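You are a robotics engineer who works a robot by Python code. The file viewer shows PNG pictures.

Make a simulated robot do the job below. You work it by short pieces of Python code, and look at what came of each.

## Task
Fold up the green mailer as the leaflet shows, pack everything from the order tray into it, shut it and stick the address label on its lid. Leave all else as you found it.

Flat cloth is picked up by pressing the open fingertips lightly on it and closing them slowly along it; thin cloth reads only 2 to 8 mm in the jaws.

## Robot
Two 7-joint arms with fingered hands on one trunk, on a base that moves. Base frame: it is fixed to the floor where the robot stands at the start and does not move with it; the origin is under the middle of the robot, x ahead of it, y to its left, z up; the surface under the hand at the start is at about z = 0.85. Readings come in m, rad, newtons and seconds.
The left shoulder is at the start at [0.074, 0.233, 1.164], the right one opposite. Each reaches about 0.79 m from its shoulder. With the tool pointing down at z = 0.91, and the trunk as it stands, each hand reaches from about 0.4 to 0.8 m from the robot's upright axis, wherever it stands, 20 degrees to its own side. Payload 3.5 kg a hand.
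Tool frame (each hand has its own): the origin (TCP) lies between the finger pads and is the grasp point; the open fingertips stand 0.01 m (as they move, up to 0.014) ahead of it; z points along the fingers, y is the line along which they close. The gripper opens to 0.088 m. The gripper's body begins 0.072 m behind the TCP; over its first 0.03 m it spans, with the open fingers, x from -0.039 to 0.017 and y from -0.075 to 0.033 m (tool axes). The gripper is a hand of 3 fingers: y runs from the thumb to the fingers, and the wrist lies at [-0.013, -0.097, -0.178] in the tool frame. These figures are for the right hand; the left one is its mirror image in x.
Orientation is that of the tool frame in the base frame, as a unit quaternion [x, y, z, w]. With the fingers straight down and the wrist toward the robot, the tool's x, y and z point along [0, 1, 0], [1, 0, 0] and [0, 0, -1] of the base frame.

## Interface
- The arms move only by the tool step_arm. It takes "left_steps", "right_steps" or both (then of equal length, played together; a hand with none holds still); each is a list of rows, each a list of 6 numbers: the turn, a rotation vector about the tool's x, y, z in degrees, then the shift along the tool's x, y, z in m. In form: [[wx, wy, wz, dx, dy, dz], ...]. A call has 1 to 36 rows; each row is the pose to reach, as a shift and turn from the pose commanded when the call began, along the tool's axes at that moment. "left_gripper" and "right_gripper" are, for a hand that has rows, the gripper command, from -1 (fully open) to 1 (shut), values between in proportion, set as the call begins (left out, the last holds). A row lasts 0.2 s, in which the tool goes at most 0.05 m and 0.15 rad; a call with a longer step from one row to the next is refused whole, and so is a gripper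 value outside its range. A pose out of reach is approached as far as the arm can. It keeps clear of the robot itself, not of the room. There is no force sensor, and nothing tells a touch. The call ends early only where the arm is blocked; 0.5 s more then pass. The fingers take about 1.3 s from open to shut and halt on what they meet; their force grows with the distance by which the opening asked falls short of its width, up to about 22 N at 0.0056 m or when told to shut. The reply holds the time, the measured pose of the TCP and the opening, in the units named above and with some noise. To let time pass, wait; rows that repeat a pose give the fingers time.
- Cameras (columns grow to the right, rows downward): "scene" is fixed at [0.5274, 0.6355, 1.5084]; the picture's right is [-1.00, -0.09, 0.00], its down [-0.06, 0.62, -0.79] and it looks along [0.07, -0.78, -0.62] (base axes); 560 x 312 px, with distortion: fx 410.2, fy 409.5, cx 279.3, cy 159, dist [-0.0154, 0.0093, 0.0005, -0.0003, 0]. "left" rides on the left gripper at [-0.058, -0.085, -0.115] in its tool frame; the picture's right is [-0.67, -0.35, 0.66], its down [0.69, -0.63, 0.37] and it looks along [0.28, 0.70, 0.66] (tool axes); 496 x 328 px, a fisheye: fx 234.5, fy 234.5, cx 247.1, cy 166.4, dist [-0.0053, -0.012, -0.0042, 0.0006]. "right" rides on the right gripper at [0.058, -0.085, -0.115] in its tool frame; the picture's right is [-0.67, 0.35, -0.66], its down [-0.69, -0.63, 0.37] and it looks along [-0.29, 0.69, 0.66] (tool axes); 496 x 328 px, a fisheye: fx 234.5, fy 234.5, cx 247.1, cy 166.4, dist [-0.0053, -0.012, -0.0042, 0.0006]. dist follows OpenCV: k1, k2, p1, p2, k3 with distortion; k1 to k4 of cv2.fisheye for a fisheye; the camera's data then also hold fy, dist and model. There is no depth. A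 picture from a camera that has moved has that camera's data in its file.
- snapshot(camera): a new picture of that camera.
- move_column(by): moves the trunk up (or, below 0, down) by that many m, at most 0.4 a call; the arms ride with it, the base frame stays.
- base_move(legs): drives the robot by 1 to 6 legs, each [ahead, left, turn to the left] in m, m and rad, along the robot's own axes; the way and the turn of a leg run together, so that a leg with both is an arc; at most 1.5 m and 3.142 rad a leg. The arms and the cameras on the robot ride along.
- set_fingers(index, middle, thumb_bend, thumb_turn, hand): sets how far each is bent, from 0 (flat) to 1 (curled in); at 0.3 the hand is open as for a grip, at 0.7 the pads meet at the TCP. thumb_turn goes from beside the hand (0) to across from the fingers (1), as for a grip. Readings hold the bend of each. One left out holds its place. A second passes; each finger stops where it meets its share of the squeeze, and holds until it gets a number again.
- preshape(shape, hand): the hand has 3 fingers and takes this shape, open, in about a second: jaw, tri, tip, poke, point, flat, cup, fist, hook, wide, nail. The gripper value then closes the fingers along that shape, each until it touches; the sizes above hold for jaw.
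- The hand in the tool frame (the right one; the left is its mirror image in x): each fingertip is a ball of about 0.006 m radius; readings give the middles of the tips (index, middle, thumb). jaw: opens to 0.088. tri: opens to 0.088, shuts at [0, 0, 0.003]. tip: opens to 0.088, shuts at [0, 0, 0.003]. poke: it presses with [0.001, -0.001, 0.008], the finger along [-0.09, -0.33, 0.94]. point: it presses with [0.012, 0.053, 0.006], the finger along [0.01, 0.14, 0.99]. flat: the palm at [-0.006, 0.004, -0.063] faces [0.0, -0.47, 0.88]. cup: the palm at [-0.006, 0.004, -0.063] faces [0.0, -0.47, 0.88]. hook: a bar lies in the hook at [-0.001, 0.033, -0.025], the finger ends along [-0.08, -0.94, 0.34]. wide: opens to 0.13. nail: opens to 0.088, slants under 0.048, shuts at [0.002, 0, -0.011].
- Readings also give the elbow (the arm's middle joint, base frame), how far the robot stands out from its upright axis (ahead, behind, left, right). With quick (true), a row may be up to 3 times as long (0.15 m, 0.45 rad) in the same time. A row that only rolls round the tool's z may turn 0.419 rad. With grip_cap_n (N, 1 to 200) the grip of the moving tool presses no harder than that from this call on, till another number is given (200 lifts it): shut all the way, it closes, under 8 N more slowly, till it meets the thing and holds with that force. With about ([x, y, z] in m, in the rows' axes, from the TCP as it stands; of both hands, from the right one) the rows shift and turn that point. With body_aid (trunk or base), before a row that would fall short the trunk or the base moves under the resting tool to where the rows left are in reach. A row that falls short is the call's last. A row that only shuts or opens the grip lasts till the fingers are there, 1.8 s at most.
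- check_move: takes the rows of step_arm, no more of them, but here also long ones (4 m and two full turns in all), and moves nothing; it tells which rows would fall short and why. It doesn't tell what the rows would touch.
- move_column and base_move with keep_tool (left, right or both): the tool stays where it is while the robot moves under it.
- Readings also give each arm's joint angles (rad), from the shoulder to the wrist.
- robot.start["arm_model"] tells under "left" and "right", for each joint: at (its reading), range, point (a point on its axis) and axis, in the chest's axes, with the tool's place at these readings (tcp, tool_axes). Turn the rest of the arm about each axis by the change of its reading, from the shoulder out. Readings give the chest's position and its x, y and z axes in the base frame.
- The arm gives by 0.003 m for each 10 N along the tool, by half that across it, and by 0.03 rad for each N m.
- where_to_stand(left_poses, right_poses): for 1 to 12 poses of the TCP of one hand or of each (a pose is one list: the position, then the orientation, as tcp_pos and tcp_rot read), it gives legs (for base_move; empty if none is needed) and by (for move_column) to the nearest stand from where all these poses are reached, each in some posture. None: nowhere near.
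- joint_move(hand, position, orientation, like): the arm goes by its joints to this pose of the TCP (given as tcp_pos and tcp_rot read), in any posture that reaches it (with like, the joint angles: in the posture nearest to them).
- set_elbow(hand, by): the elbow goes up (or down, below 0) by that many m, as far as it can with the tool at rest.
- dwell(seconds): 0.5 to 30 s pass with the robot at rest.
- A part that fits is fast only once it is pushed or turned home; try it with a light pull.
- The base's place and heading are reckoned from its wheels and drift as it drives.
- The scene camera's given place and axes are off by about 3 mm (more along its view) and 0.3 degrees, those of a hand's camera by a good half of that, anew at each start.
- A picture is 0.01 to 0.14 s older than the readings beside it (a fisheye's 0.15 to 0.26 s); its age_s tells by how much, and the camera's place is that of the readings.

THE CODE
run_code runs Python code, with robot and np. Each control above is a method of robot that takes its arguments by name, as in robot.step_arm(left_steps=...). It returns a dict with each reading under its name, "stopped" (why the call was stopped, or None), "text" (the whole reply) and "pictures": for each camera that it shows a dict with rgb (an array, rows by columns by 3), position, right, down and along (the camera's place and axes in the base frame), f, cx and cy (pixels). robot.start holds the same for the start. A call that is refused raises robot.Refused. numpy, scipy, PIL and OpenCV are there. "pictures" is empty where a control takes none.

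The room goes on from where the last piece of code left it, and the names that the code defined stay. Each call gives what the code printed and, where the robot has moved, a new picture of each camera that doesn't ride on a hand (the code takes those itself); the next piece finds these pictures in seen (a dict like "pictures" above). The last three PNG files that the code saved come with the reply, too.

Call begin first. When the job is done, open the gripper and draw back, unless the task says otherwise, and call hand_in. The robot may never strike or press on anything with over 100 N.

Request:
begin()

```text
The code runs in /workdir/runs/start0.
time: 0.0
left_tcp_pos: [0.4644, 0.0535, 1.0838]
left_tcp_rot: [0.706, 0.708, 0.0, -0.001]
left_grip_width: 0.0873
left_shape: jaw
left_bend: [0.3, 0.3, 0.3, 0.97]
left_fingertips: [[-0.0048, 0.0491, 0.0021], [0.0088, 0.0507, 0.0024], [0.0001, -0.0502, 0.0009]]
left_joint angles: [1.799, 0.899, -1.164, 2.075, 1.883, -1.997, 2.21]
left_elbow: [0.3453, 0.353, 1.2376]
right_tcp_pos: [0.474, -0.2996, 1.1251]
right_tcp_rot: [0.707, 0.707, 0.0, -0.001]
right_grip_width: 0.0877
right_shape: jaw
right_bend: [0.3, 0.3, 0.3, 0.97]
right_fingertips: [[0.0051, 0.0493, 0.0021], [-0.0092, 0.0492, 0.0029], [-0.0002, -0.05, 0.0003]]
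right_joint angles: [1.361, 1.614, -0.747, 2.093, -2.19, 1.67, -2.763]
right_elbow: [0.1816, -0.5116, 1.2261]
trunk travel left (down, up): [-0.225, 0.23]
robot x, y, heading: [-0.0019, -0.002, -0.003]
stands out: [0.539, 0.23, 0.411, 0.578]
chest position: [0.0161, -0.002, 1.148]
chest axes: [[0.9898, 0.0001, -0.1428], [0.0, 1.0, 0.0009], [0.1428, -0.0009, 0.9898]]
at 0 s; pictures: scene
```

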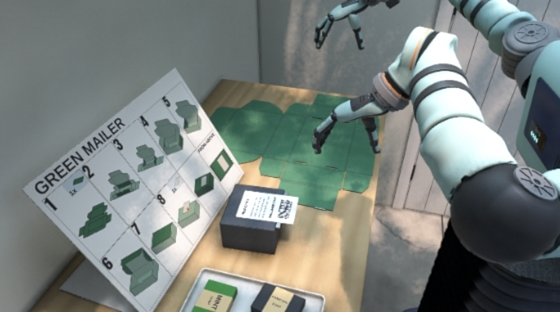

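```python
import numpy as np, cv2
from PIL import Image
print(robot.start.keys())
def save(p,name,scale=2):
    im=Image.fromarray(p['rgb']); im=im.resize((im.width*scale,im.height*scale),Image.LANCZOS); im.save(name)
for c in ['scene','left','right']:
    r=robot.snapshot(camera=c)
    p=r['pictures'][c]
    print({k:v for k,v in p.items() if k!='rgb'})
    save(p,c+'.png',3 if c=='scene' else 2)
print(robot.start['arm_model'])
print(r['text'])
```

```text
dict_keys(['stopped', 'text', 'time', 'left_tcp_pos', 'left_tcp_rot', 'left_grip_width', 'left_shape', 'left_bend', 'left_fingertips', 'left_joint angles', 'left_elbow', 'right_tcp_pos', 'right_tcp_rot', 'right_grip_width', 'right_shape', 'right_bend', 'right_fingertips', 'right_joint angles', 'right_elbow', 'trunk travel left (down, up)', 'robot x, y, heading', 'stands out', 'chest position', 'chest axes', 'pictures', 'arm_model'])
{'position': array([0.5274, 0.6355, 1.5084]), 'right': array([-0.9957, -0.0931,  0.    ]), 'down': array([-0.0576,  0.6156, -0.786 ]), 'along': array([ 0.0732, -0.7826, -0.6183]), 'f': 410.2, 'cx': 279.3, 'cy': 159.0, 'fy': 409.5, 'dist': array([-0.0154,  0.0093,  0.0005, -0.0003,  0.    ]), 'model': 'radial', 'age_s': 0.053}
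{'position': array([ 0.3796, -0.0053,  1.1998]), 'right': array([-0.3487, -0.6696, -0.6559]), 'down': array([-0.6312,  0.685 , -0.3638]), 'along': array([ 0.6929,  0.287 , -0.6615]), 'f': 234.5, 'cx': 247.1, 'cy': 166.4, 'fy': 234.5, 'dist': array([-0.0053, -0.012 , -0.0042,  0.0006]), 'model': 'fisheye', 'age_s': 0.198}
{'position': array([ 0.3897, -0.2393,  1.2395]), 'right': array([ 0.3499, -0.6703,  0.6544]), 'down': array([-0.6297, -0.6855, -0.3655]), 'along': array([ 0.6936, -0.2842, -0.6619]), 'f': 234.5, 'cx': 247.1, 'cy': 166.4, 'fy': 234.5, 'dist': array([-0.0053, -0.012 , -0.0042,  0.0006]), 'model': 'fisheye', 'age_s': 0.195}
{'left': {'at': [1.79996, 0.89832, -1.16396, 2.07572, 1.88269, -1.99631, 2.21046], 'range': [[-1.15192, 2.96706], [-0.40143, 2.56563], [-2.56563, 2.56563], [0.03491, 2.51327], [-2.86234, 2.86234], [-2.86234, 2.86234], [-3.00197, 3.00197]], 'point': [[0.0364, 0.174, 0.0007], [0.0557, 0.2342, 0.024], [0.1283, 0.2779, 0.0555], [0.3096, 0.3544, 0.1362], [0.3332, 0.2631, 0.1539], [0.3279, 0.0692, 0.1651], [0.367, 0.0691, 0.1265]], 'axis': [[0.0008, -0.9556, -0.2947], [-0.2301, -0.2869, 0.9299], [-0.8036, -0.4829, -0.3478], [0.4285, -0.0639, -0.9013], [0.0273, 0.998, -0.0578], [-0.8445, 0.516, -0.1433], [-0.7111, 0.0007, 0.7031]], 'slides': [False, False, False, False, False, False, False], 'tcp': [0.4495, 0.0563, 0.0032], 'tool_axes': [[-0.0007, 1.0, -0.0017], [0.9895, 0.0009, 0.1448], [0.1448, -0.0016, -0.9895]]}, 'right': {'at': [1.36118, 1.61373, -0.7477, 2.09335, -2.19004, 1.66958, -2.76321], 'range': [[-1.15192, 2.96706], [-0.40143, 2.56563], [-2.56563, 2.56563], [0.03491, 2.51327], [-2.86234, 2.86234], [-2.86234, 2.86234], [-3.00197, 3.00197]], 'point': [[0.0363, -0.172, 0.001], [0.0557, -0.2347, 0.0162], [0.0781, -0.3196, 0.0376], [0.1533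, -0.5078, 0.1021], [0.2226, -0.4569, 0.1446], [0.3324, -0.309, 0.2067], [0.3715, -0.309, 0.168]], 'axis': [[-0.001, -0.9551, 0.2964], [-0.2053, -0.2899, -0.9348], [0.2478, -0.9394, 0.2369], [-0.5546, 0.0629, 0.8297], [0.5647, 0.7608, 0.3198], [0.1303, 0.8043, -0.5797], [0.7107, -0.0003, -0.7035]], 'slides': [False, False, False, False, False, False, False], 'tcp': [0.4539, -0.2964, 0.0447], 'tool_axes': [[-0.0002, 1.0, -0.0006], [0.9895, 0.0003, 0.1443], [0.1443, -0.0006, -0.9895]]}}
taken
at 0 s; pictures: scene.png, left.png, right.png
```

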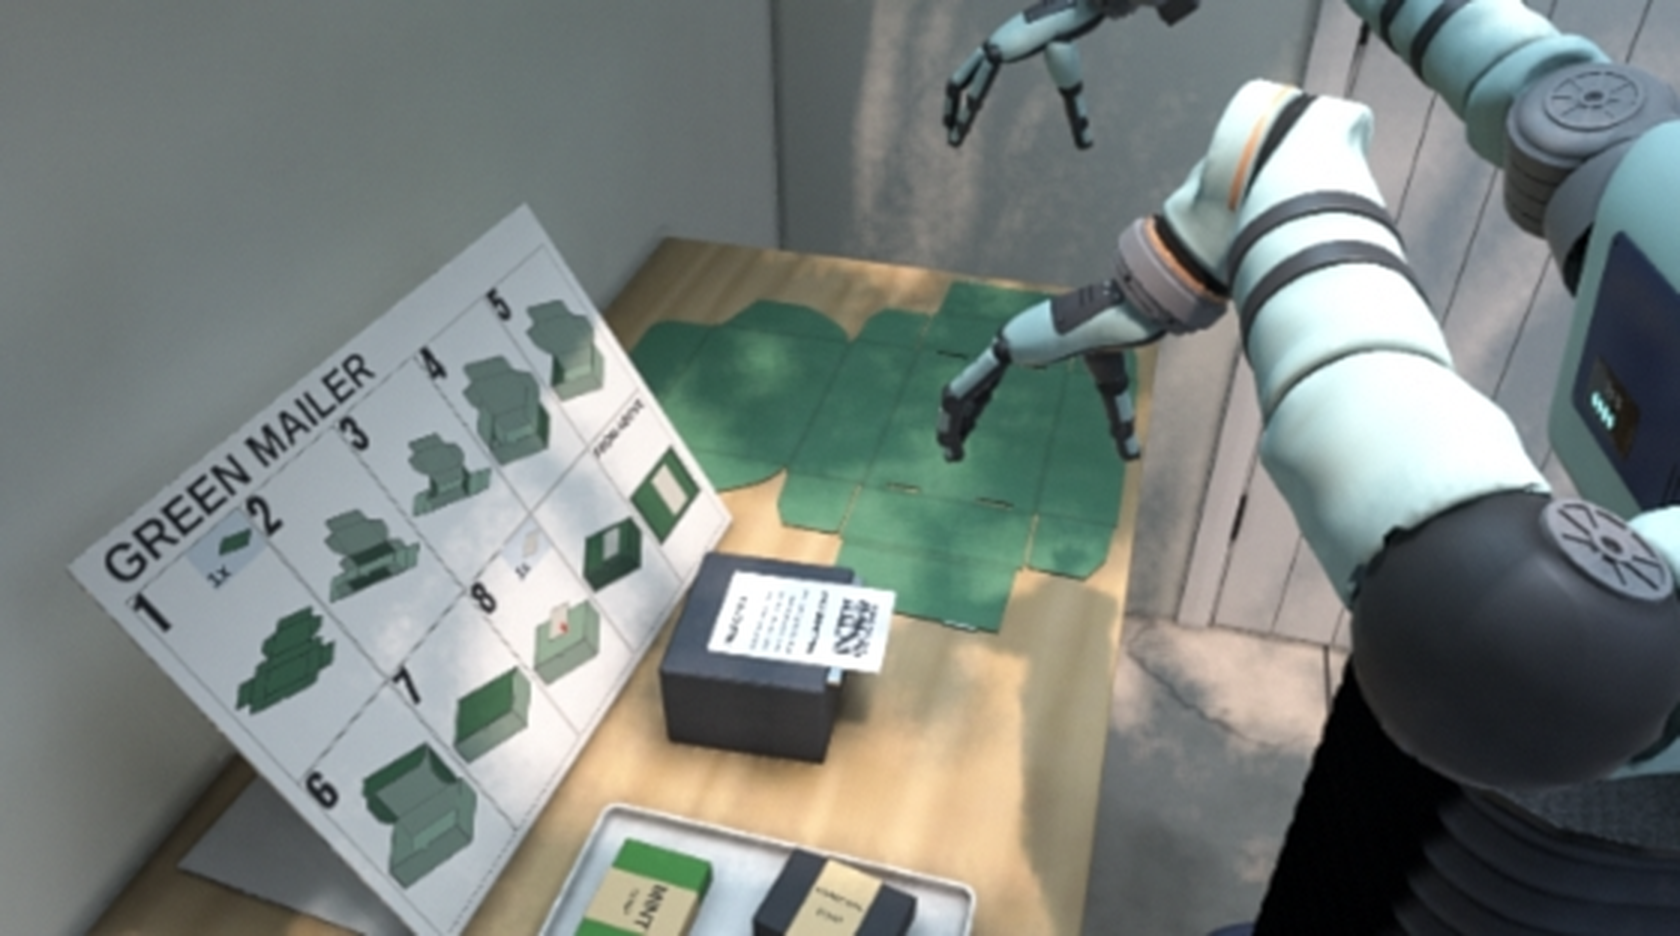

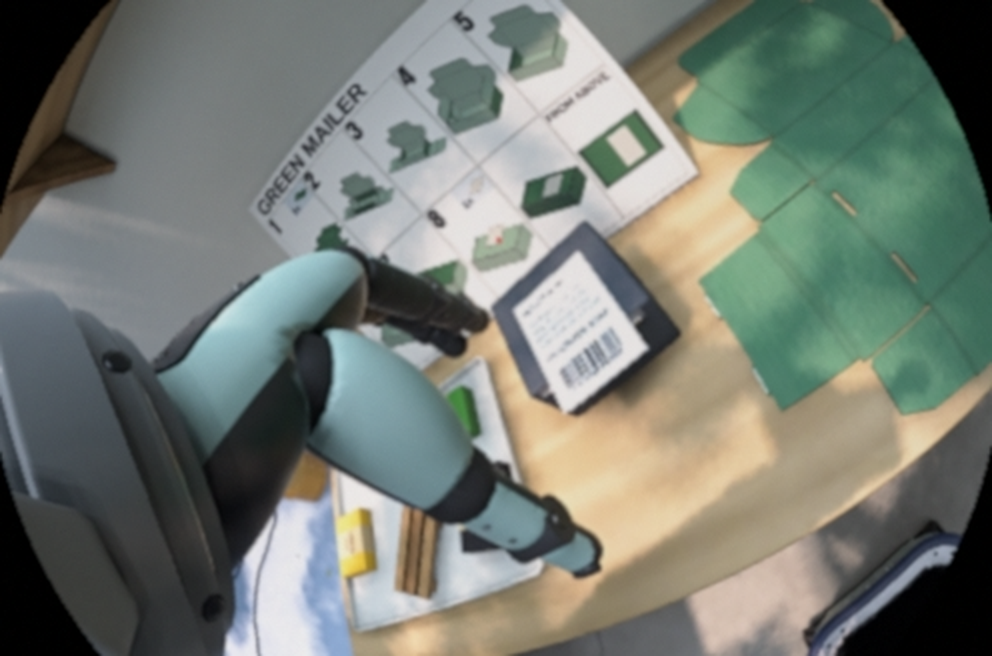

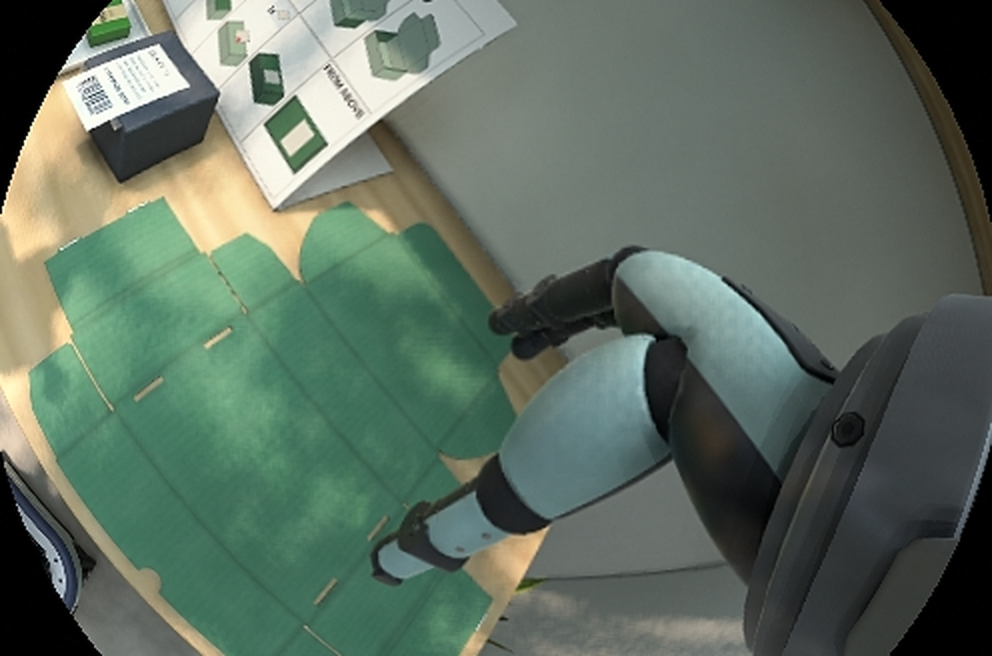

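```python
src = r'''
import numpy as np, cv2
from PIL import Image, ImageDraw
from scipy.spatial.transform import Rotation as Rot, Slerp
def save(p,name,scale=2):
    a=p['rgb'] if isinstance(p,dict) else p
    im=Image.fromarray(a); im=im.resize((int(im.width*scale),int(im.height*scale)),Image.LANCZOS); im.save(name)
def camR(p):
    R=np.array([p['right'],p['down'],p['along']],float)
    u,s,vt=np.linalg.svd(R); return u@vt
def proj(p,P):
    P=np.atleast_2d(np.asarray(P,float)); X=(P-np.asarray(p['position']))@camR(p).T
    d=np.asarray(p['dist'])
    if p['model']=='fisheye':
        r=np.hypot(X[:,0],X[:,1]); th=np.arctan2(r,X[:,2])
        td=th*(1+d[0]*th**2+d[1]*th**4+d[2]*th**6+d[3]*th**8)
        s=td/np.maximum(r,1e-9); u=p['f']*X[:,0]*s+p['cx']; v=p['fy']*X[:,1]*s+p['cy']
        bad=th>1.45; u[bad]=-1e4; v[bad]=-1e4
    else:
        x=X[:,0]/X[:,2]; y=X[:,1]/X[:,2]; r2=x*x+y*y
        k=1+d[0]*r2+d[1]*r2*r2+d[4]*r2**3
        xd=x*k+2*d[2]*x*y+d[3]*(r2+2*x*x); yd=y*k+d[2]*(r2+2*y*y)+2*d[3]*x*y
        u=p['f']*xd+p['cx']; v=p['fy']*yd+p['cy']
        bad=X[:,2]<0.01; u[bad]=-1e4; v[bad]=-1e4
    return np.stack([u,v],1)
def ray(p,uv):
    uv=np.atleast_2d(np.asarray(uv,float)); d=np.asarray(p['dist'],float)
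    K=np.array([[p['f'],0,p['cx']],[0,p['fy'],p['cy']],[0,0,1.]])
    if p['model']=='fisheye':
        x=(uv[:,0]-p['cx'])/p['f']; y=(uv[:,1]-p['cy'])/p['fy']; td=np.hypot(x,y); th=td.copy()
        for i in range(20):
            th=td/(1+d[0]*th**2+d[1]*th**4+d[2]*th**6+d[3]*th**8)
        s=np.sin(th)/np.maximum(td,1e-9); X=np.stack([x*s,y*s,np.cos(th)],1)
    else:
        n=cv2.undistortPoints(uv.reshape(-1,1,2),K,d).reshape(-1,2); X=np.c_[n,np.ones(len(n))]; X/=np.linalg.norm(X,axis=1)[:,None]
    return X@camR(p)
def onz(p,uv,z):
    D=ray(p,uv); o=np.asarray(p['position']); t=(z-o[2])/D[:,2]; return o+D*t[:,None]
def onplane(p,uv,pt,n):
    D=ray(p,uv); o=np.asarray(p['position']); n=np.asarray(n,float); t=((np.asarray(pt)-o)@n)/(D@n); return o+D*t[:,None]
def tri(obs):
    A=np.zeros((3,3)); b=np.zeros(3); L=[]
    for p,uv in obs:
        d=ray(p,uv)[0]; o=np.asarray(p['position']); M=np.eye(3)-np.outer(d,d); A+=M; b+=M@o; L.append((M,o))
    X=np.linalg.solve(A,b); return X,[round(float(np.linalg.norm(M@(X-o))),4) for M,o in L]
def planeview(p,o,ex,ey,w,h,res):
    # image with origin o at top-left, ex to right, ey down
    W=int(round(w/res));H=int(round(h/res))
    i,j=np.meshgrid(np.arange(W),np.arange(H))
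    P=np.asarray(o)+i.reshape(-1,1)*res*np.asarray(ex)+j.reshape(-1,1)*res*np.asarray(ey)
    uv=proj(p,P).astype(np.float32)
    return cv2.remap(p['rgb'],uv[:,0].reshape(H,W),uv[:,1].reshape(H,W),cv2.INTER_CUBIC)
def top(p,z,x0,x1,y0,y1,res=0.0006,grid=0.05):
    # up = +x, left = +y
    im=planeview(p,[x1,y1,z],[0,-1,0],[-1,0,0],y1-y0,x1-x0,res)
    im=np.ascontiguousarray(im)
    if grid:
        for x in np.arange(np.ceil(x0/grid)*grid,x1,grid):
            j=int(round((x1-x)/res)); cv2.putText(im,'%.2f'%x,(2,j+4),0,0.4,(255,0,0),1)
            for y in np.arange(np.ceil(y0/grid)*grid,y1,grid):
                i=int(round((y1-y)/res)); cv2.drawMarker(im,(i,j),(255,0,0),cv2.MARKER_CROSS,7,1)
        for y in np.arange(np.ceil(y0/grid)*grid,y1,grid):
            i=int(round((y1-y)/res)); cv2.putText(im,'%.2f'%y,(i-15,12),0,0.4,(255,0,0),1)
    return im
def look(p,target,fov=50,size=(900,700),up=(0,0,1)):
    o=np.asarray(p['position']); a=np.asarray(target)-o; a=a/np.linalg.norm(a)
    r=np.cross(a,up); r/=np.linalg.norm(r); d=np.cross(a,r)
    f=size[0]/2/np.tan(np.radians(fov/2))
    q=dict(position=o,right=r,down=d,along=a,f=f,fy=f,cx=size[0]/2,cy=size[1]/2,dist=np.zeros(5),model='radial')
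    i,j=np.meshgrid(np.arange(size[0]),np.arange(size[1]))
    P=o+a+((i.reshape(-1,1)-q['cx'])/f)*r+((j.reshape(-1,1)-q['cy'])/f)*d
    uv=proj(p,P).astype(np.float32)
    q['rgb']=cv2.remap(p['rgb'],uv[:,0].reshape(size[1],size[0]),uv[:,1].reshape(size[1],size[0]),cv2.INTER_CUBIC)
    return q
'''
open('h1.py','w').write(src); exec(src)
S={'r':None}
def snap(c,n=1):
    acc=[]
    for i in range(n):
        r=robot.snapshot(camera=c); p=dict(r['pictures'][c]); acc.append(p['rgb'].astype(float))
    p['rgb']=np.mean(acc,0).round().astype(np.uint8)
    return p
p0={c:snap(c) for c in ['scene','left','right']}
save(top(p0['right'],0.85,0.25,0.9,-0.6,0.2,0.0008),'a.png',1)
save(top(p0['scene'],0.85,0.25,0.9,-0.6,0.2,0.0008),'b.png',1)
save(top(p0['left'],0.85,0.25,0.9,-0.3,0.6,0.0008),'c.png',1)
print(robot.snapshot(camera='left').keys())
```

```text
dict_keys(['stopped', 'text', 'taken', 'pictures'])
at 0 s; pictures: a.png, b.png, c.png
```

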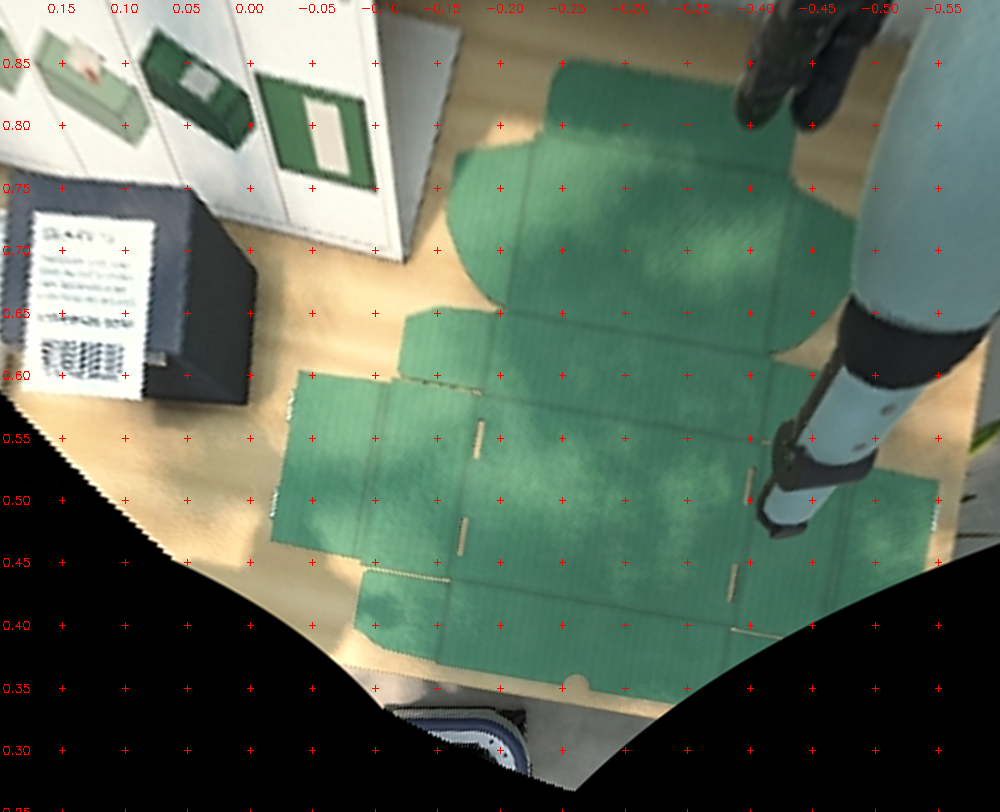

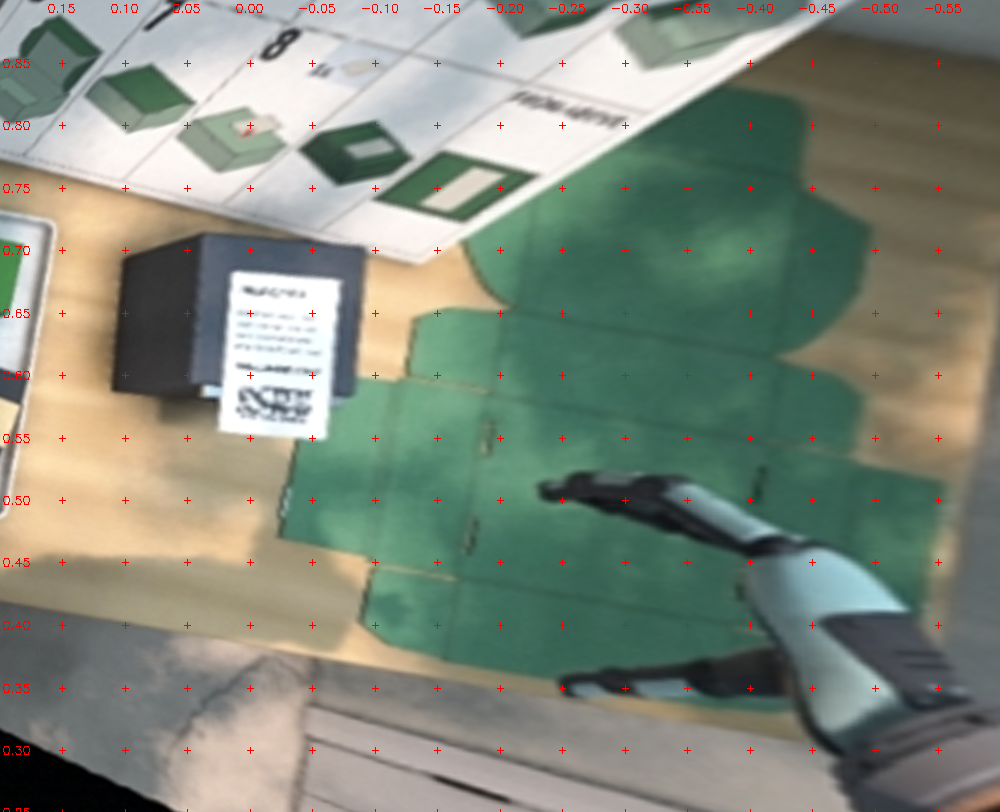

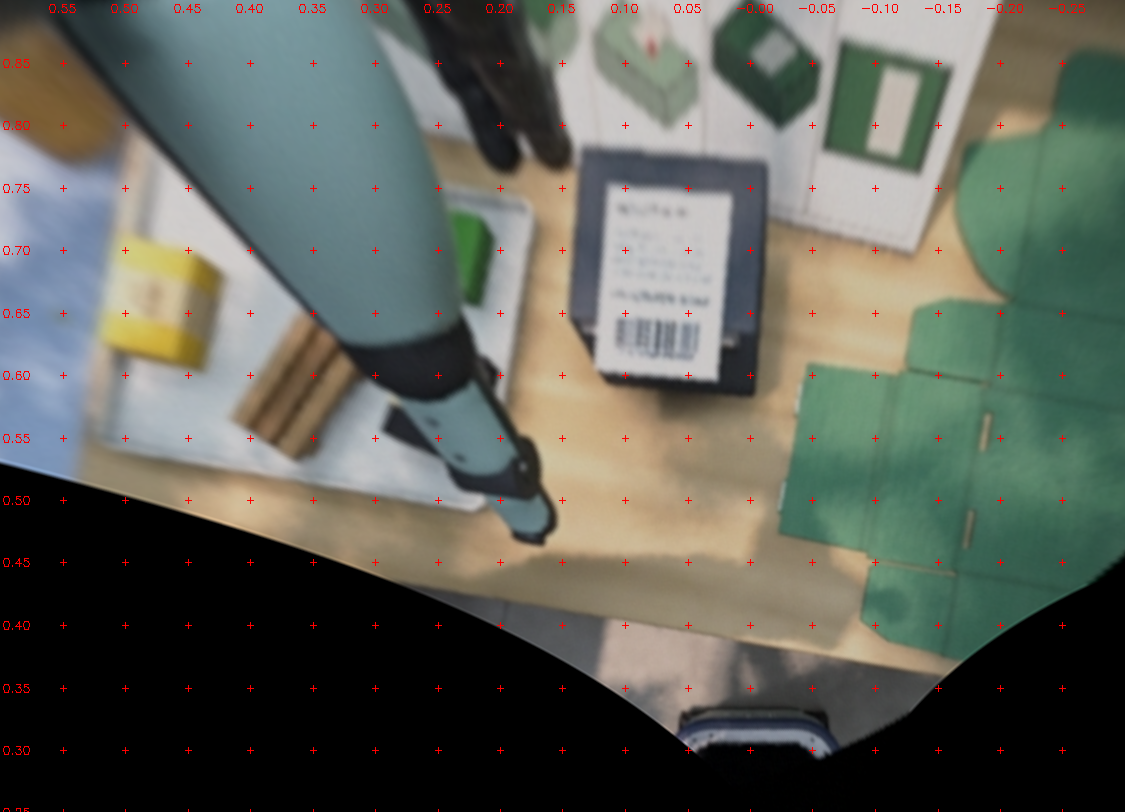

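```python
src2 = r'''
CMD={}
LAST={'r':robot.start}
def meas(h,r=None):
    r=r or LAST['r']; return np.array(r[h+'_tcp_pos'],float),Rot.from_quat(r[h+'_tcp_rot']).as_matrix()
def sync(h=None):
    for k in ([h] if h else ['left','right']): CMD[k]=meas(k)
def upd(r):
    if 'left_tcp_pos' in r: LAST['r']=r
    return r
def rotv(R): return Rot.from_matrix(R).as_rotvec()
def Rv(v): return Rot.from_rotvec(v).as_matrix()
def Rx(d): return Rv([np.radians(d),0,0])
def Ry(d): return Rv([0,np.radians(d),0])
def Rz(d): return Rv([0,0,np.radians(d)])
RD=np.array([[0,1,0],[1,0,0],[0,0,-1.]])
def quat(R): return Rot.from_matrix(R).as_quat().tolist()
def interp(start,wps,v=0.03,w=0.12):
    out=[]; p0,R0=start
    for wp in wps:
        p1,R1=np.asarray(wp[0],float),wp[1]
        vv=wp[2] if len(wp)>2 else v
        rv=rotv(R0.T@R1); n=max(1,int(np.ceil(max(np.linalg.norm(p1-p0)/vv,np.linalg.norm(rv)/w)-1e-6)))
        for i in range(1,n+1): out.append((p0+(p1-p0)*i/n,R0@Rv(rv*i/n)))
        p0,R0=p1,R1
    return out
def rows(start,poses):
    p0,R0=start
    return [list(np.degrees(rotv(R0.T@R)))+list(R0.T@(p-p0)) for p,R in poses]
def resample(poses,n,start):
    allp=[start]+poses; out=[]
    for i in range(1,n+1):
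        t=i/n*len(poses); k=min(int(np.floor(t)),len(poses)-1); f=t-k
        a,b=allp[k],allp[k+1]; out.append((a[0]+(b[0]-a[0])*f,a[1]@Rv(rotv(a[1].T@b[1])*f)))
    return out
def play(P,grip={},quiet=False,**kw):
    n=max(len(x) for x in P.values())
    for h in P:
        if len(P[h])<n: P[h]=resample(P[h],n,CMD[h])
    for i in range(0,n,36):
        a=dict(kw)
        for h in P:
            a[h+'_steps']=[[float(x) for x in r] for r in rows(CMD[h],P[h][i:i+36])]
            if h in grip and grip[h] is not None: a[h+'_gripper']=float(grip[h])
        r=upd(robot.step_arm(**a))
        for h in P: CMD[h]=P[h][min(i+35,n-1)]
        if r['stopped']:
            print('STOPPED',r['stopped']); print(r['text'][:600])
            for h in P: sync(h)
            return r
    if not quiet:
        for h in P:
            p,R=meas(h); print(h,'at',p.round(4),'err mm',((p-CMD[h][0])*1000).round(1),'deg',np.degrees(rotv(R@CMD[h][1].T)).round(1),'w',r[h+'_grip_width'])
    return r
def go(h,wps,grip=None,v=0.03,w=0.12,**kw):
    if isinstance(wps,tuple): wps=[wps]
    return play({h:interp(CMD[h],wps,v,w)},{h:grip},**kw)
def go2(L,Rr,gl=None,gr=None,v=0.03,w=0.12,**kw):
    if isinstance(L,tuple): L=[L]
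    if isinstance(Rr,tuple): Rr=[Rr]
    return play({'left':interp(CMD['left'],L,v,w),'right':interp(CMD['right'],Rr,v,w)},{'left':gl,'right':gr},**kw)
def chk(h,wps):
    if isinstance(wps,tuple): wps=[wps]
    r=robot.check_move(**{h+'_steps':[[float(x) for x in r] for r in rows(CMD[h],[(np.asarray(w[0],float),w[1]) for w in wps])]}); return r['text']
CAMP={'right':np.array([0.058,-0.085,-0.115]),'left':np.array([-0.058,-0.085,-0.115])}
'''
open('h2.py','w').write(src2); exec(src2); sync()
CAMR={}
for h in ['left','right']:
    p,R=meas(h); CAMR[h]=camR(p0[h])@R; print(h,CAMR[h].round(3),R.T@(p0[h]['position']-p))
# leaflet corners
print(tri([(p0['scene'],(527/3,203/3)),(p0['right'],(517/2,25/2))]))
print(tri([(p0['scene'],(732/3,520/3)),(p0['right'],(275/2,209/2)),(p0['left'],(698/2,174/2))]))
print(tri([(p0['scene'],(67/3,570/3)),(p0['left'],(249/2,207/2))]))
```

```text
left [[-0.67  -0.35   0.655]
 [ 0.686 -0.629  0.366]
 [ 0.284  0.695  0.661]] [-0.0583956  -0.08512981 -0.11596271]
right [[-0.669  0.349 -0.656]
 [-0.686 -0.629  0.365]
 [-0.285  0.695  0.661]] [ 0.06046167 -0.08446167 -0.11419525]
(array([ 0.82841576, -0.16275841,  1.11478119]), [0.0004, 0.0004])
(array([ 0.68705632, -0.1255965 ,  0.85749551]), [0.0019, 0.0004, 0.0018])
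(array([0.93417802, 0.23855821, 1.11564174]), [0.0035, 0.0035])
at 0 s; pictures: none, as the robot has not moved
```

```python
print(chk('left',(np.array([0.46,0.36,1.12]),RD)))
go('left',(np.array([0.46,0.36,1.12]),RD))
print(chk('right',(np.array([0.66,-0.08,1.05]),Rz(-20)@RD)))
go('right',(np.array([0.66,-0.08,1.05]),Rz(-20)@RD))
pr=snap('right',3); save(pr,'a.png',2)
LTR=np.array([0.8284,-0.1628,1.1148]);LTL=np.array([0.934,0.2386,1.115]);LBR=np.array([0.687,-0.1256,0.8575])
lex=(LTR-LTL)/np.linalg.norm(LTR-LTL); ley=(LBR-LTR)/np.linalg.norm(LBR-LTR)
save(planeview(pr,LTL-0.01*lex-0.01*ley,lex,ley,0.44,0.32,0.0003),'b.png',1)
pl=snap('left',3); save(pl,'c.png',2)
```

```text
every row is in reach
left fingertips at the last pose, as now bent (base frame): [[0.508, 0.357, 1.12], [0.509, 0.371, 1.119], [0.409, 0.362, 1.12]]
left at [0.4623 0.3629 1.1193] err mm [ 2.3  2.9 -0.7] deg [0.1 0.1 0. ] w 0.0873
every row is in reach
right fingertips at the last pose, as now bent (base frame): [[0.707, -0.09, 1.049], [0.703, -0.103, 1.048], [0.613, -0.061, 1.05]]
right at [ 0.6584 -0.0772  1.049 ] err mm [-1.6  2.8 -1. ] deg [-0.2  0.1  0.2] w 0.0877
at 6 s; pictures: scene, a.png, b.png, c.png
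```

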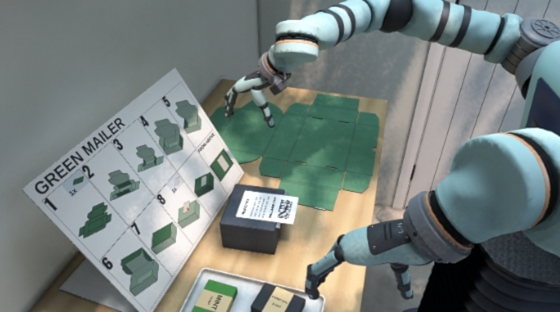

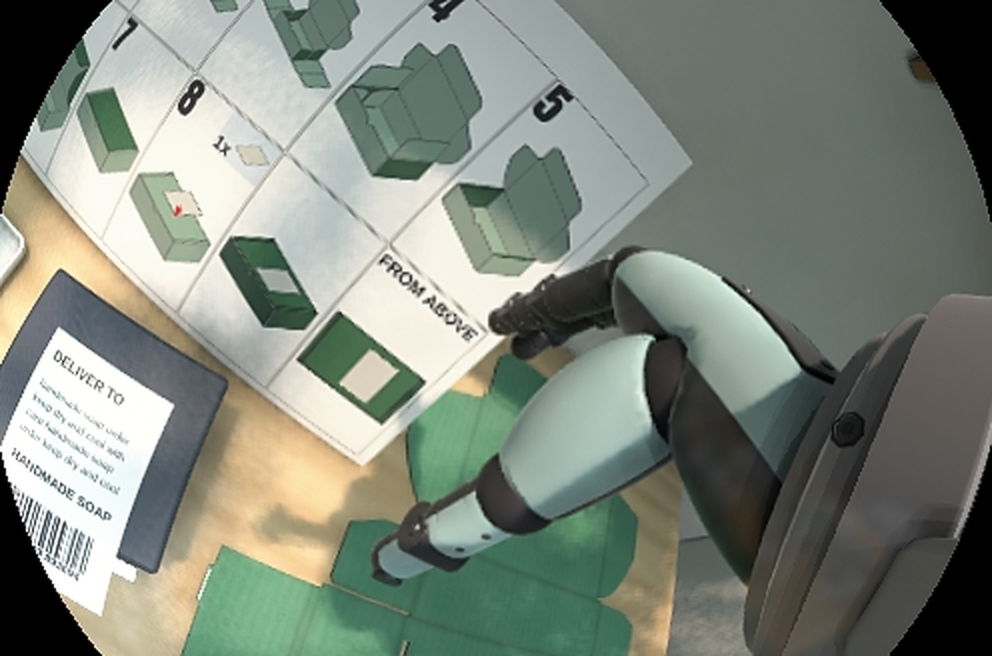

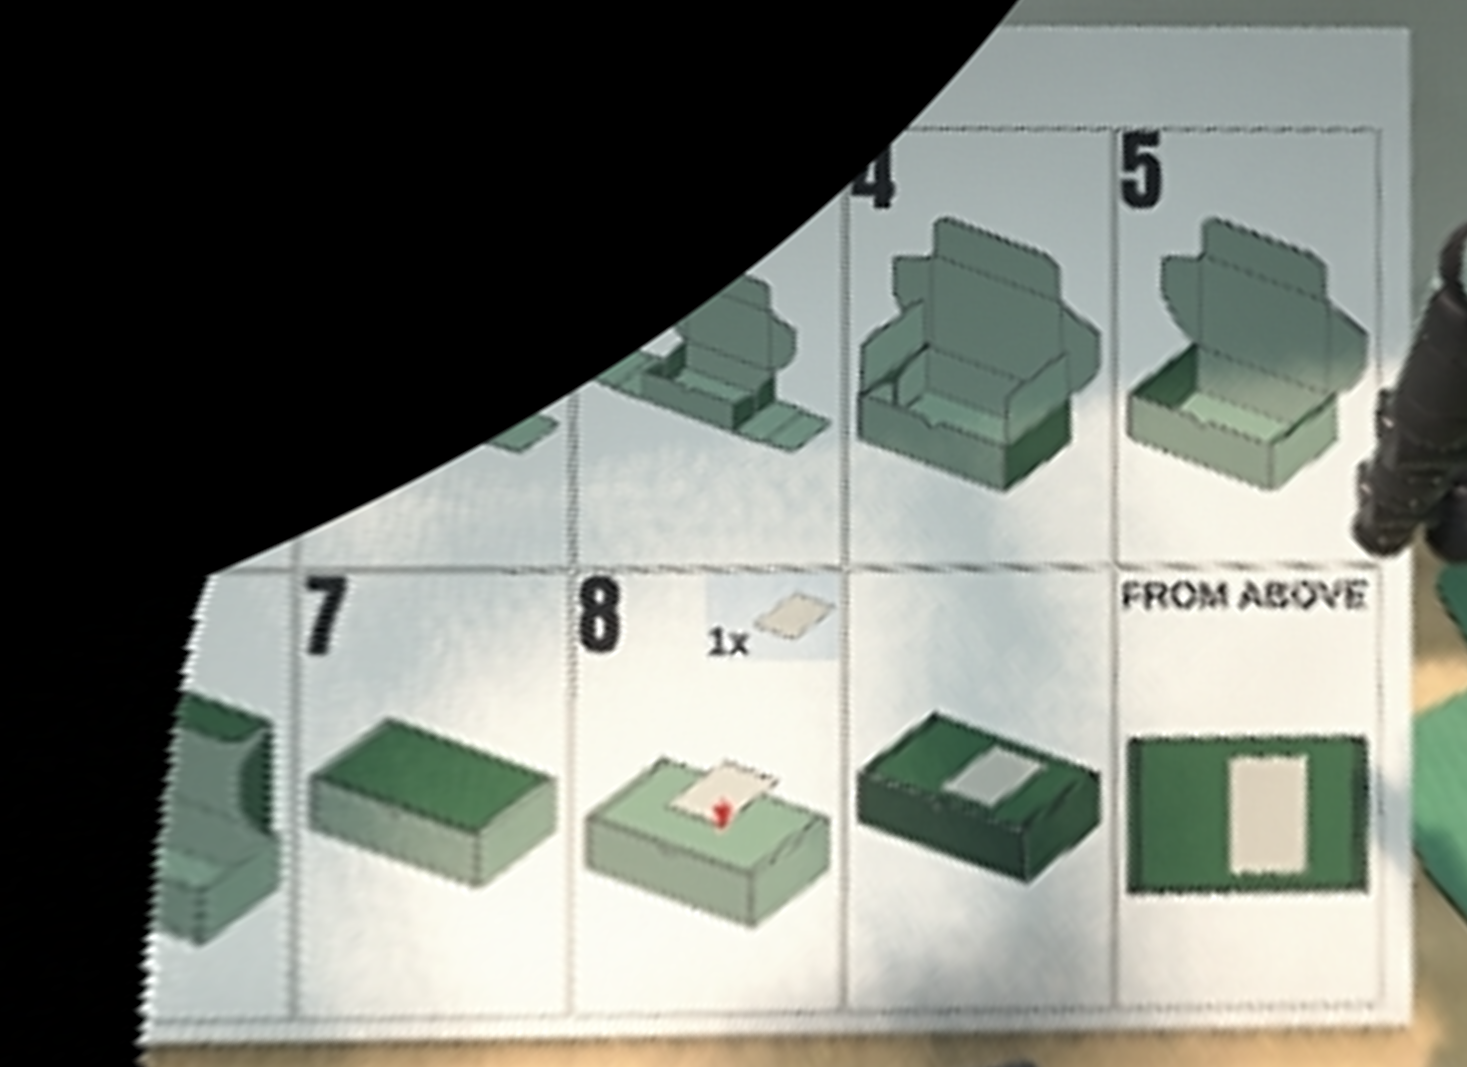

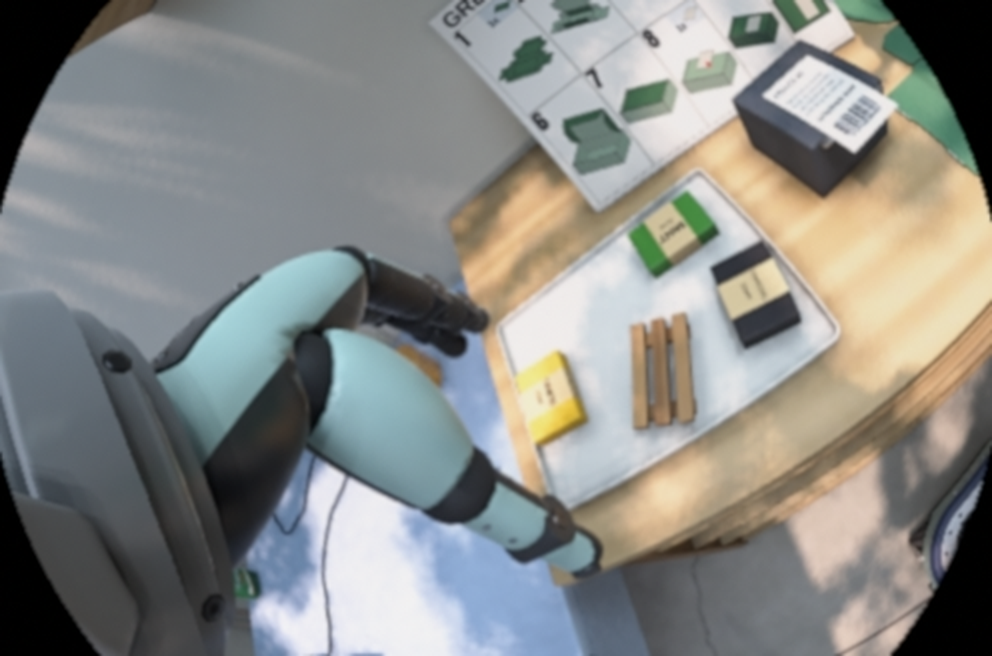

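```python
T=(np.array([0.70,0.07,1.06]),Rz(5)@RD)
print(chk('right',T))
go('right',T)
pr2=snap('right',3); save(pr2,'a.png',2)
save(planeview(pr2,LTL-0.01*lex-0.01*ley,lex,ley,0.44,0.32,0.0003),'b.png',1)
for i in range(5):
    r=upd(robot.dwell(seconds=0.5)); print(r['right_tcp_pos'],r['right_tcp_rot'],r['left_tcp_pos'],r['robot x, y, heading'],r['chest position'])
print(r['text'])
```

```text
right hand would fall short: row 1 (row 1: the arm is stretched; short by 0.024 m and 0.07 rad; no clear posture reaches the last pose from here; it does with the base 0.1 m ahead and 0.0 to the left; it does with the tool turned by [0.401, -0.332, 0.0] rad about the base axes; with body_aid the robot looks for a place from which the rows are in reach)
right fingertips at the last pose, as now bent (base frame): [[0.748, 0.081, 1.059], [0.75, 0.068, 1.058], [0.65, 0.068, 1.06]]
right at [0.6948 0.0504 1.0593] err mm [ -5.2 -19.6  -0.7] deg [-0.4 -0.1 -3.5] w 0.0877
[0.6955, 0.0515, 1.058] [0.698, 0.716, -0.002, 0.003] [0.4637, 0.3633, 1.1193] [-0.0019, -0.002, -0.003] [0.0179, 0.0012, 1.1465]
[0.6952, 0.0518, 1.0577] [0.698, 0.716, -0.002, 0.003] [0.4635, 0.3636, 1.1192] [-0.0019, -0.002, -0.003] [0.0178, 0.0014, 1.1465]
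[0.6953, 0.0517, 1.0577] [0.698, 0.716, -0.002, 0.003] [0.4636, 0.3635, 1.1192] [-0.0019, -0.002, -0.003] [0.0179, 0.0014, 1.1465]
[0.6953, 0.0516, 1.0576] [0.698, 0.716, -0.002, 0.003] [0.4636, 0.3635, 1.1192] [-0.0019, -0.002, -0.003] [0.0179, 0.0013, 1.1465]
[0.6953, 0.0516, 1.0576] [0.698, 0.716, -0.002, 0.003] [0.4636, 0.3635, 1.1193] [-0.0019, -0.002, -0.003] [0.0179, 0.0013, 1.1465]
time: 10.5
left_tcp_pos: [0.4636, 0.3635, 1.1193]
left_tcp_rot: [0.706, 0.708, 0.0, -0.001]
left_grip_width: 0.0873
left_shape: jaw
left_bend: [0.3, 0.3, 0.3, 0.97]
left_fingertips: [[-0.0048, 0.0491, 0.0021], [0.0088, 0.0507, 0.0024], [0.0001, -0.0502, 0.0009]]
left_joint angles: [1.293, 1.841, -0.803, 2.054, 1.995, -1.422, 1.087]
left_elbow: [0.1192, 0.5215, 1.2456]
right_tcp_pos: [0.6953, 0.0516, 1.0576]
right_tcp_rot: [0.698, 0.716, -0.002, 0.003]
right_grip_width: 0.0877
right_shape: jaw
right_bend: [0.3, 0.3, 0.3, 0.97]
right_fingertips: [[0.0051, 0.0493, 0.0021], [-0.0092, 0.0492, 0.0029], [-0.0002, -0.05, 0.0003]]
right_joint angles: [1.951, -0.009, -1.159, 0.134, -2.33, 1.344, -2.948]
right_elbow: [0.3362, -0.0845, 1.2041]
trunk travel left (down, up): [-0.225, 0.23]
robot x, y, heading: [-0.0019, -0.002, -0.003]
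stands out: [0.759, 0.23, 0.595, 0.312]
chest position: [0.0179, 0.0013, 1.1465]
chest axes: [[0.9895, -0.0003, -0.1443], [0.0, 1.0, -0.0019], [0.1443, 0.0019, 0.9895]]
at 10 s; pictures: scene, a.png, b.png
```

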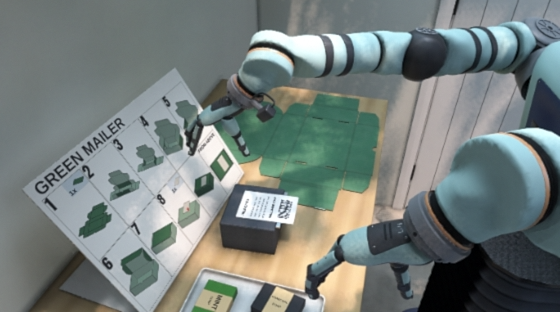

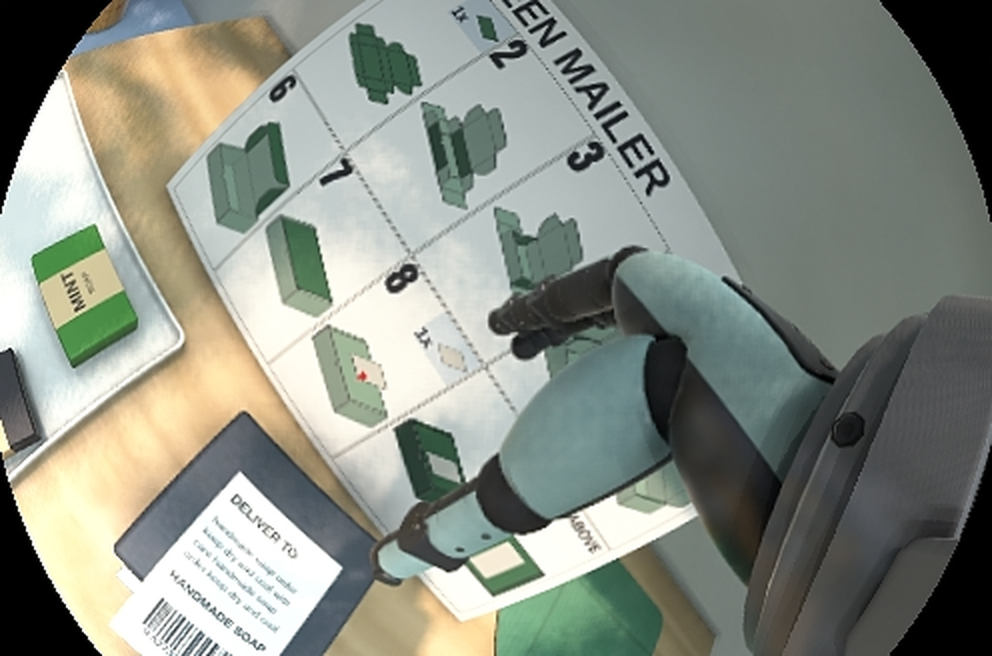

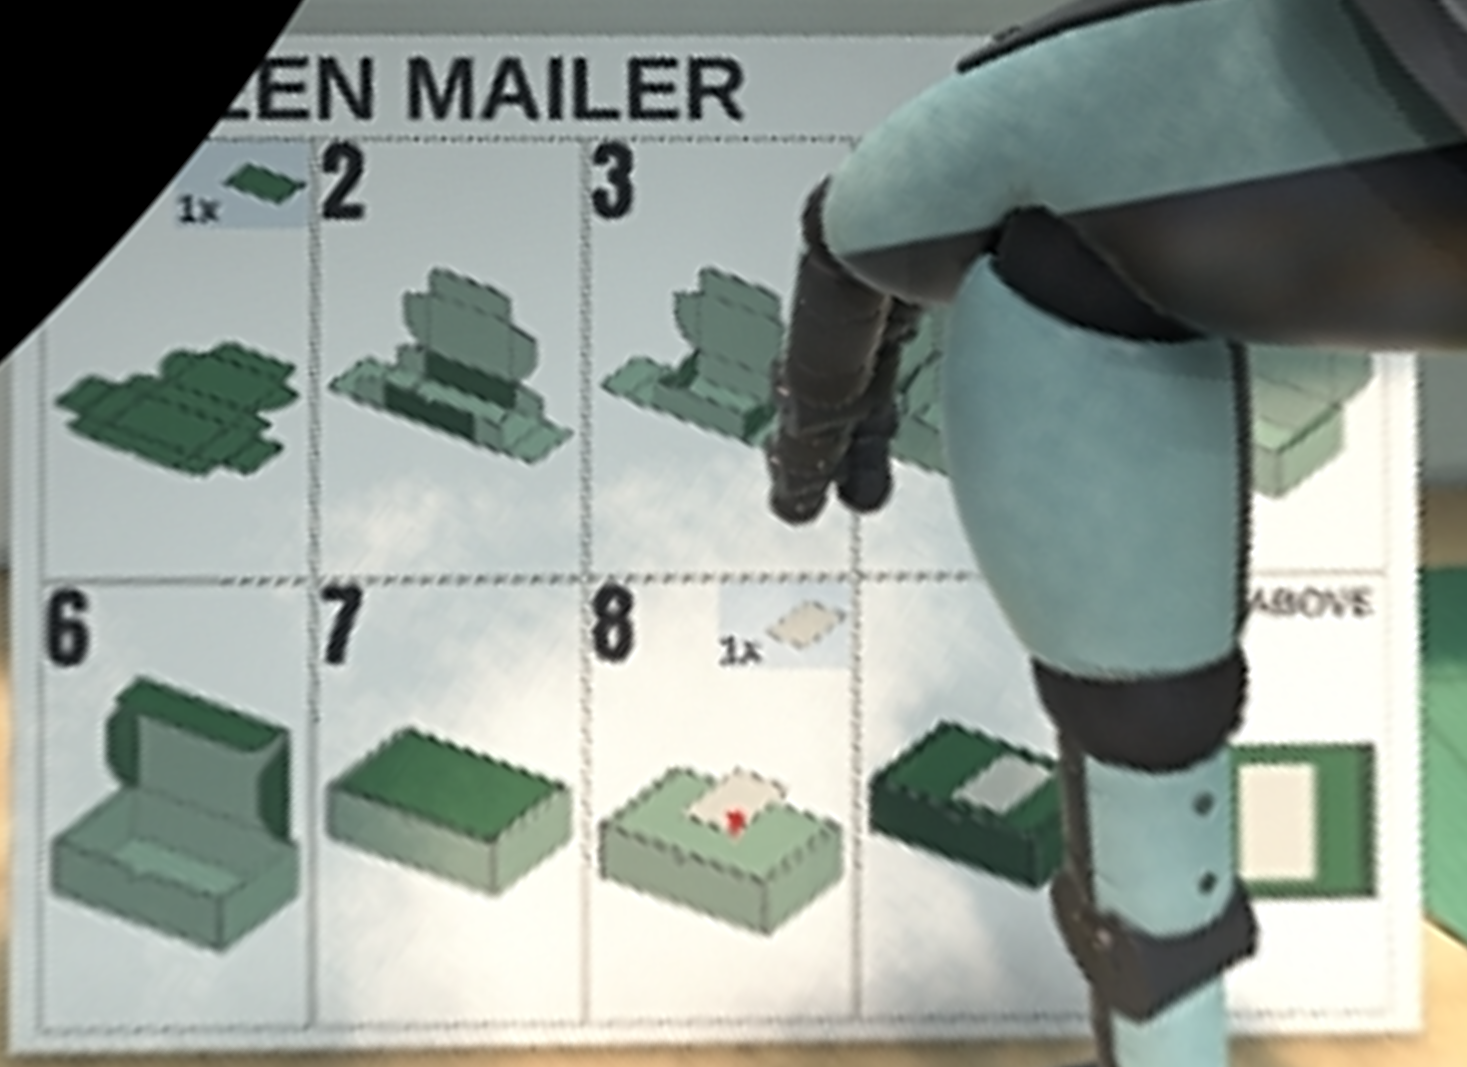

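```python
print(onz(p0['scene'],[(1130/3,615/3),(1340/3,650/3)],0.0))
print(onz(p0['scene'],[(668/3,237/3),(1160/3,300/3),(1085/3,930/3)],0.85))
sync('right')
_play=play
def play(P,grip={},quiet=False,force=False,**kw):
    n=max(len(x) for x in P.values())
    for h in P:
        if len(P[h])<n: P[h]=resample(P[h],n,CMD[h])
    if not force:
        idx=sorted(set(np.linspace(0,n-1,min(n,36)).round().astype(int)))
        t=robot.check_move(**{h+'_steps':[[float(x) for x in r] for r in rows(CMD[h],[P[h][i] for i in idx])] for h in P})['text']
        if 'every row is in reach' not in t or 'short' in t:
            raise RuntimeError('CHECK: '+t)
    r=_play(P,grip,quiet,**kw)
    t=r['text'].split('time:')[0].strip()
    if t: print('TEXT:',t)
    return r
r=go('right',(np.array([0.55,-0.25,1.10]),RD))
print(r['text'][:300])
pr3=snap('right',3); save(pr3,'a.png',2)
save(top(pr3,0.85,0.25,0.9,-0.6,0.2,0.0006),'b.png',1)
```

```text
[[ 1.64737697e-01 -9.34517413e-01  0.00000000e+00]
 [-1.80749502e-01 -8.82477692e-01 -2.22044605e-16]]
[[ 0.84207117 -0.62600672  0.85      ]
 [ 0.29321031 -0.53290544  0.85      ]
 [ 0.41979476  0.21968033  0.85      ]]
right at [ 0.5512 -0.2505  1.0988] err mm [ 1.2 -0.5 -1.2] deg [ 0.5 -0.2  0.2] w 0.0877
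time: 13.6
left_tcp_pos: [0.464, 0.3629, 1.1192]
left_tcp_rot: [0.706, 0.708, 0.0, -0.001]
left_grip_width: 0.0873
left_shape: jaw
left_bend: [0.3, 0.3, 0.3, 0.97]
left_fingertips: [[-0.0048, 0.0491, 0.0021], [0.0088, 0.0507, 0.0024], [0.0001, -0.0502, 0.0009]]
left_joint angles: [1.288, 1.84, -0.80
at 14 s; pictures: scene, a.png, b.png
```

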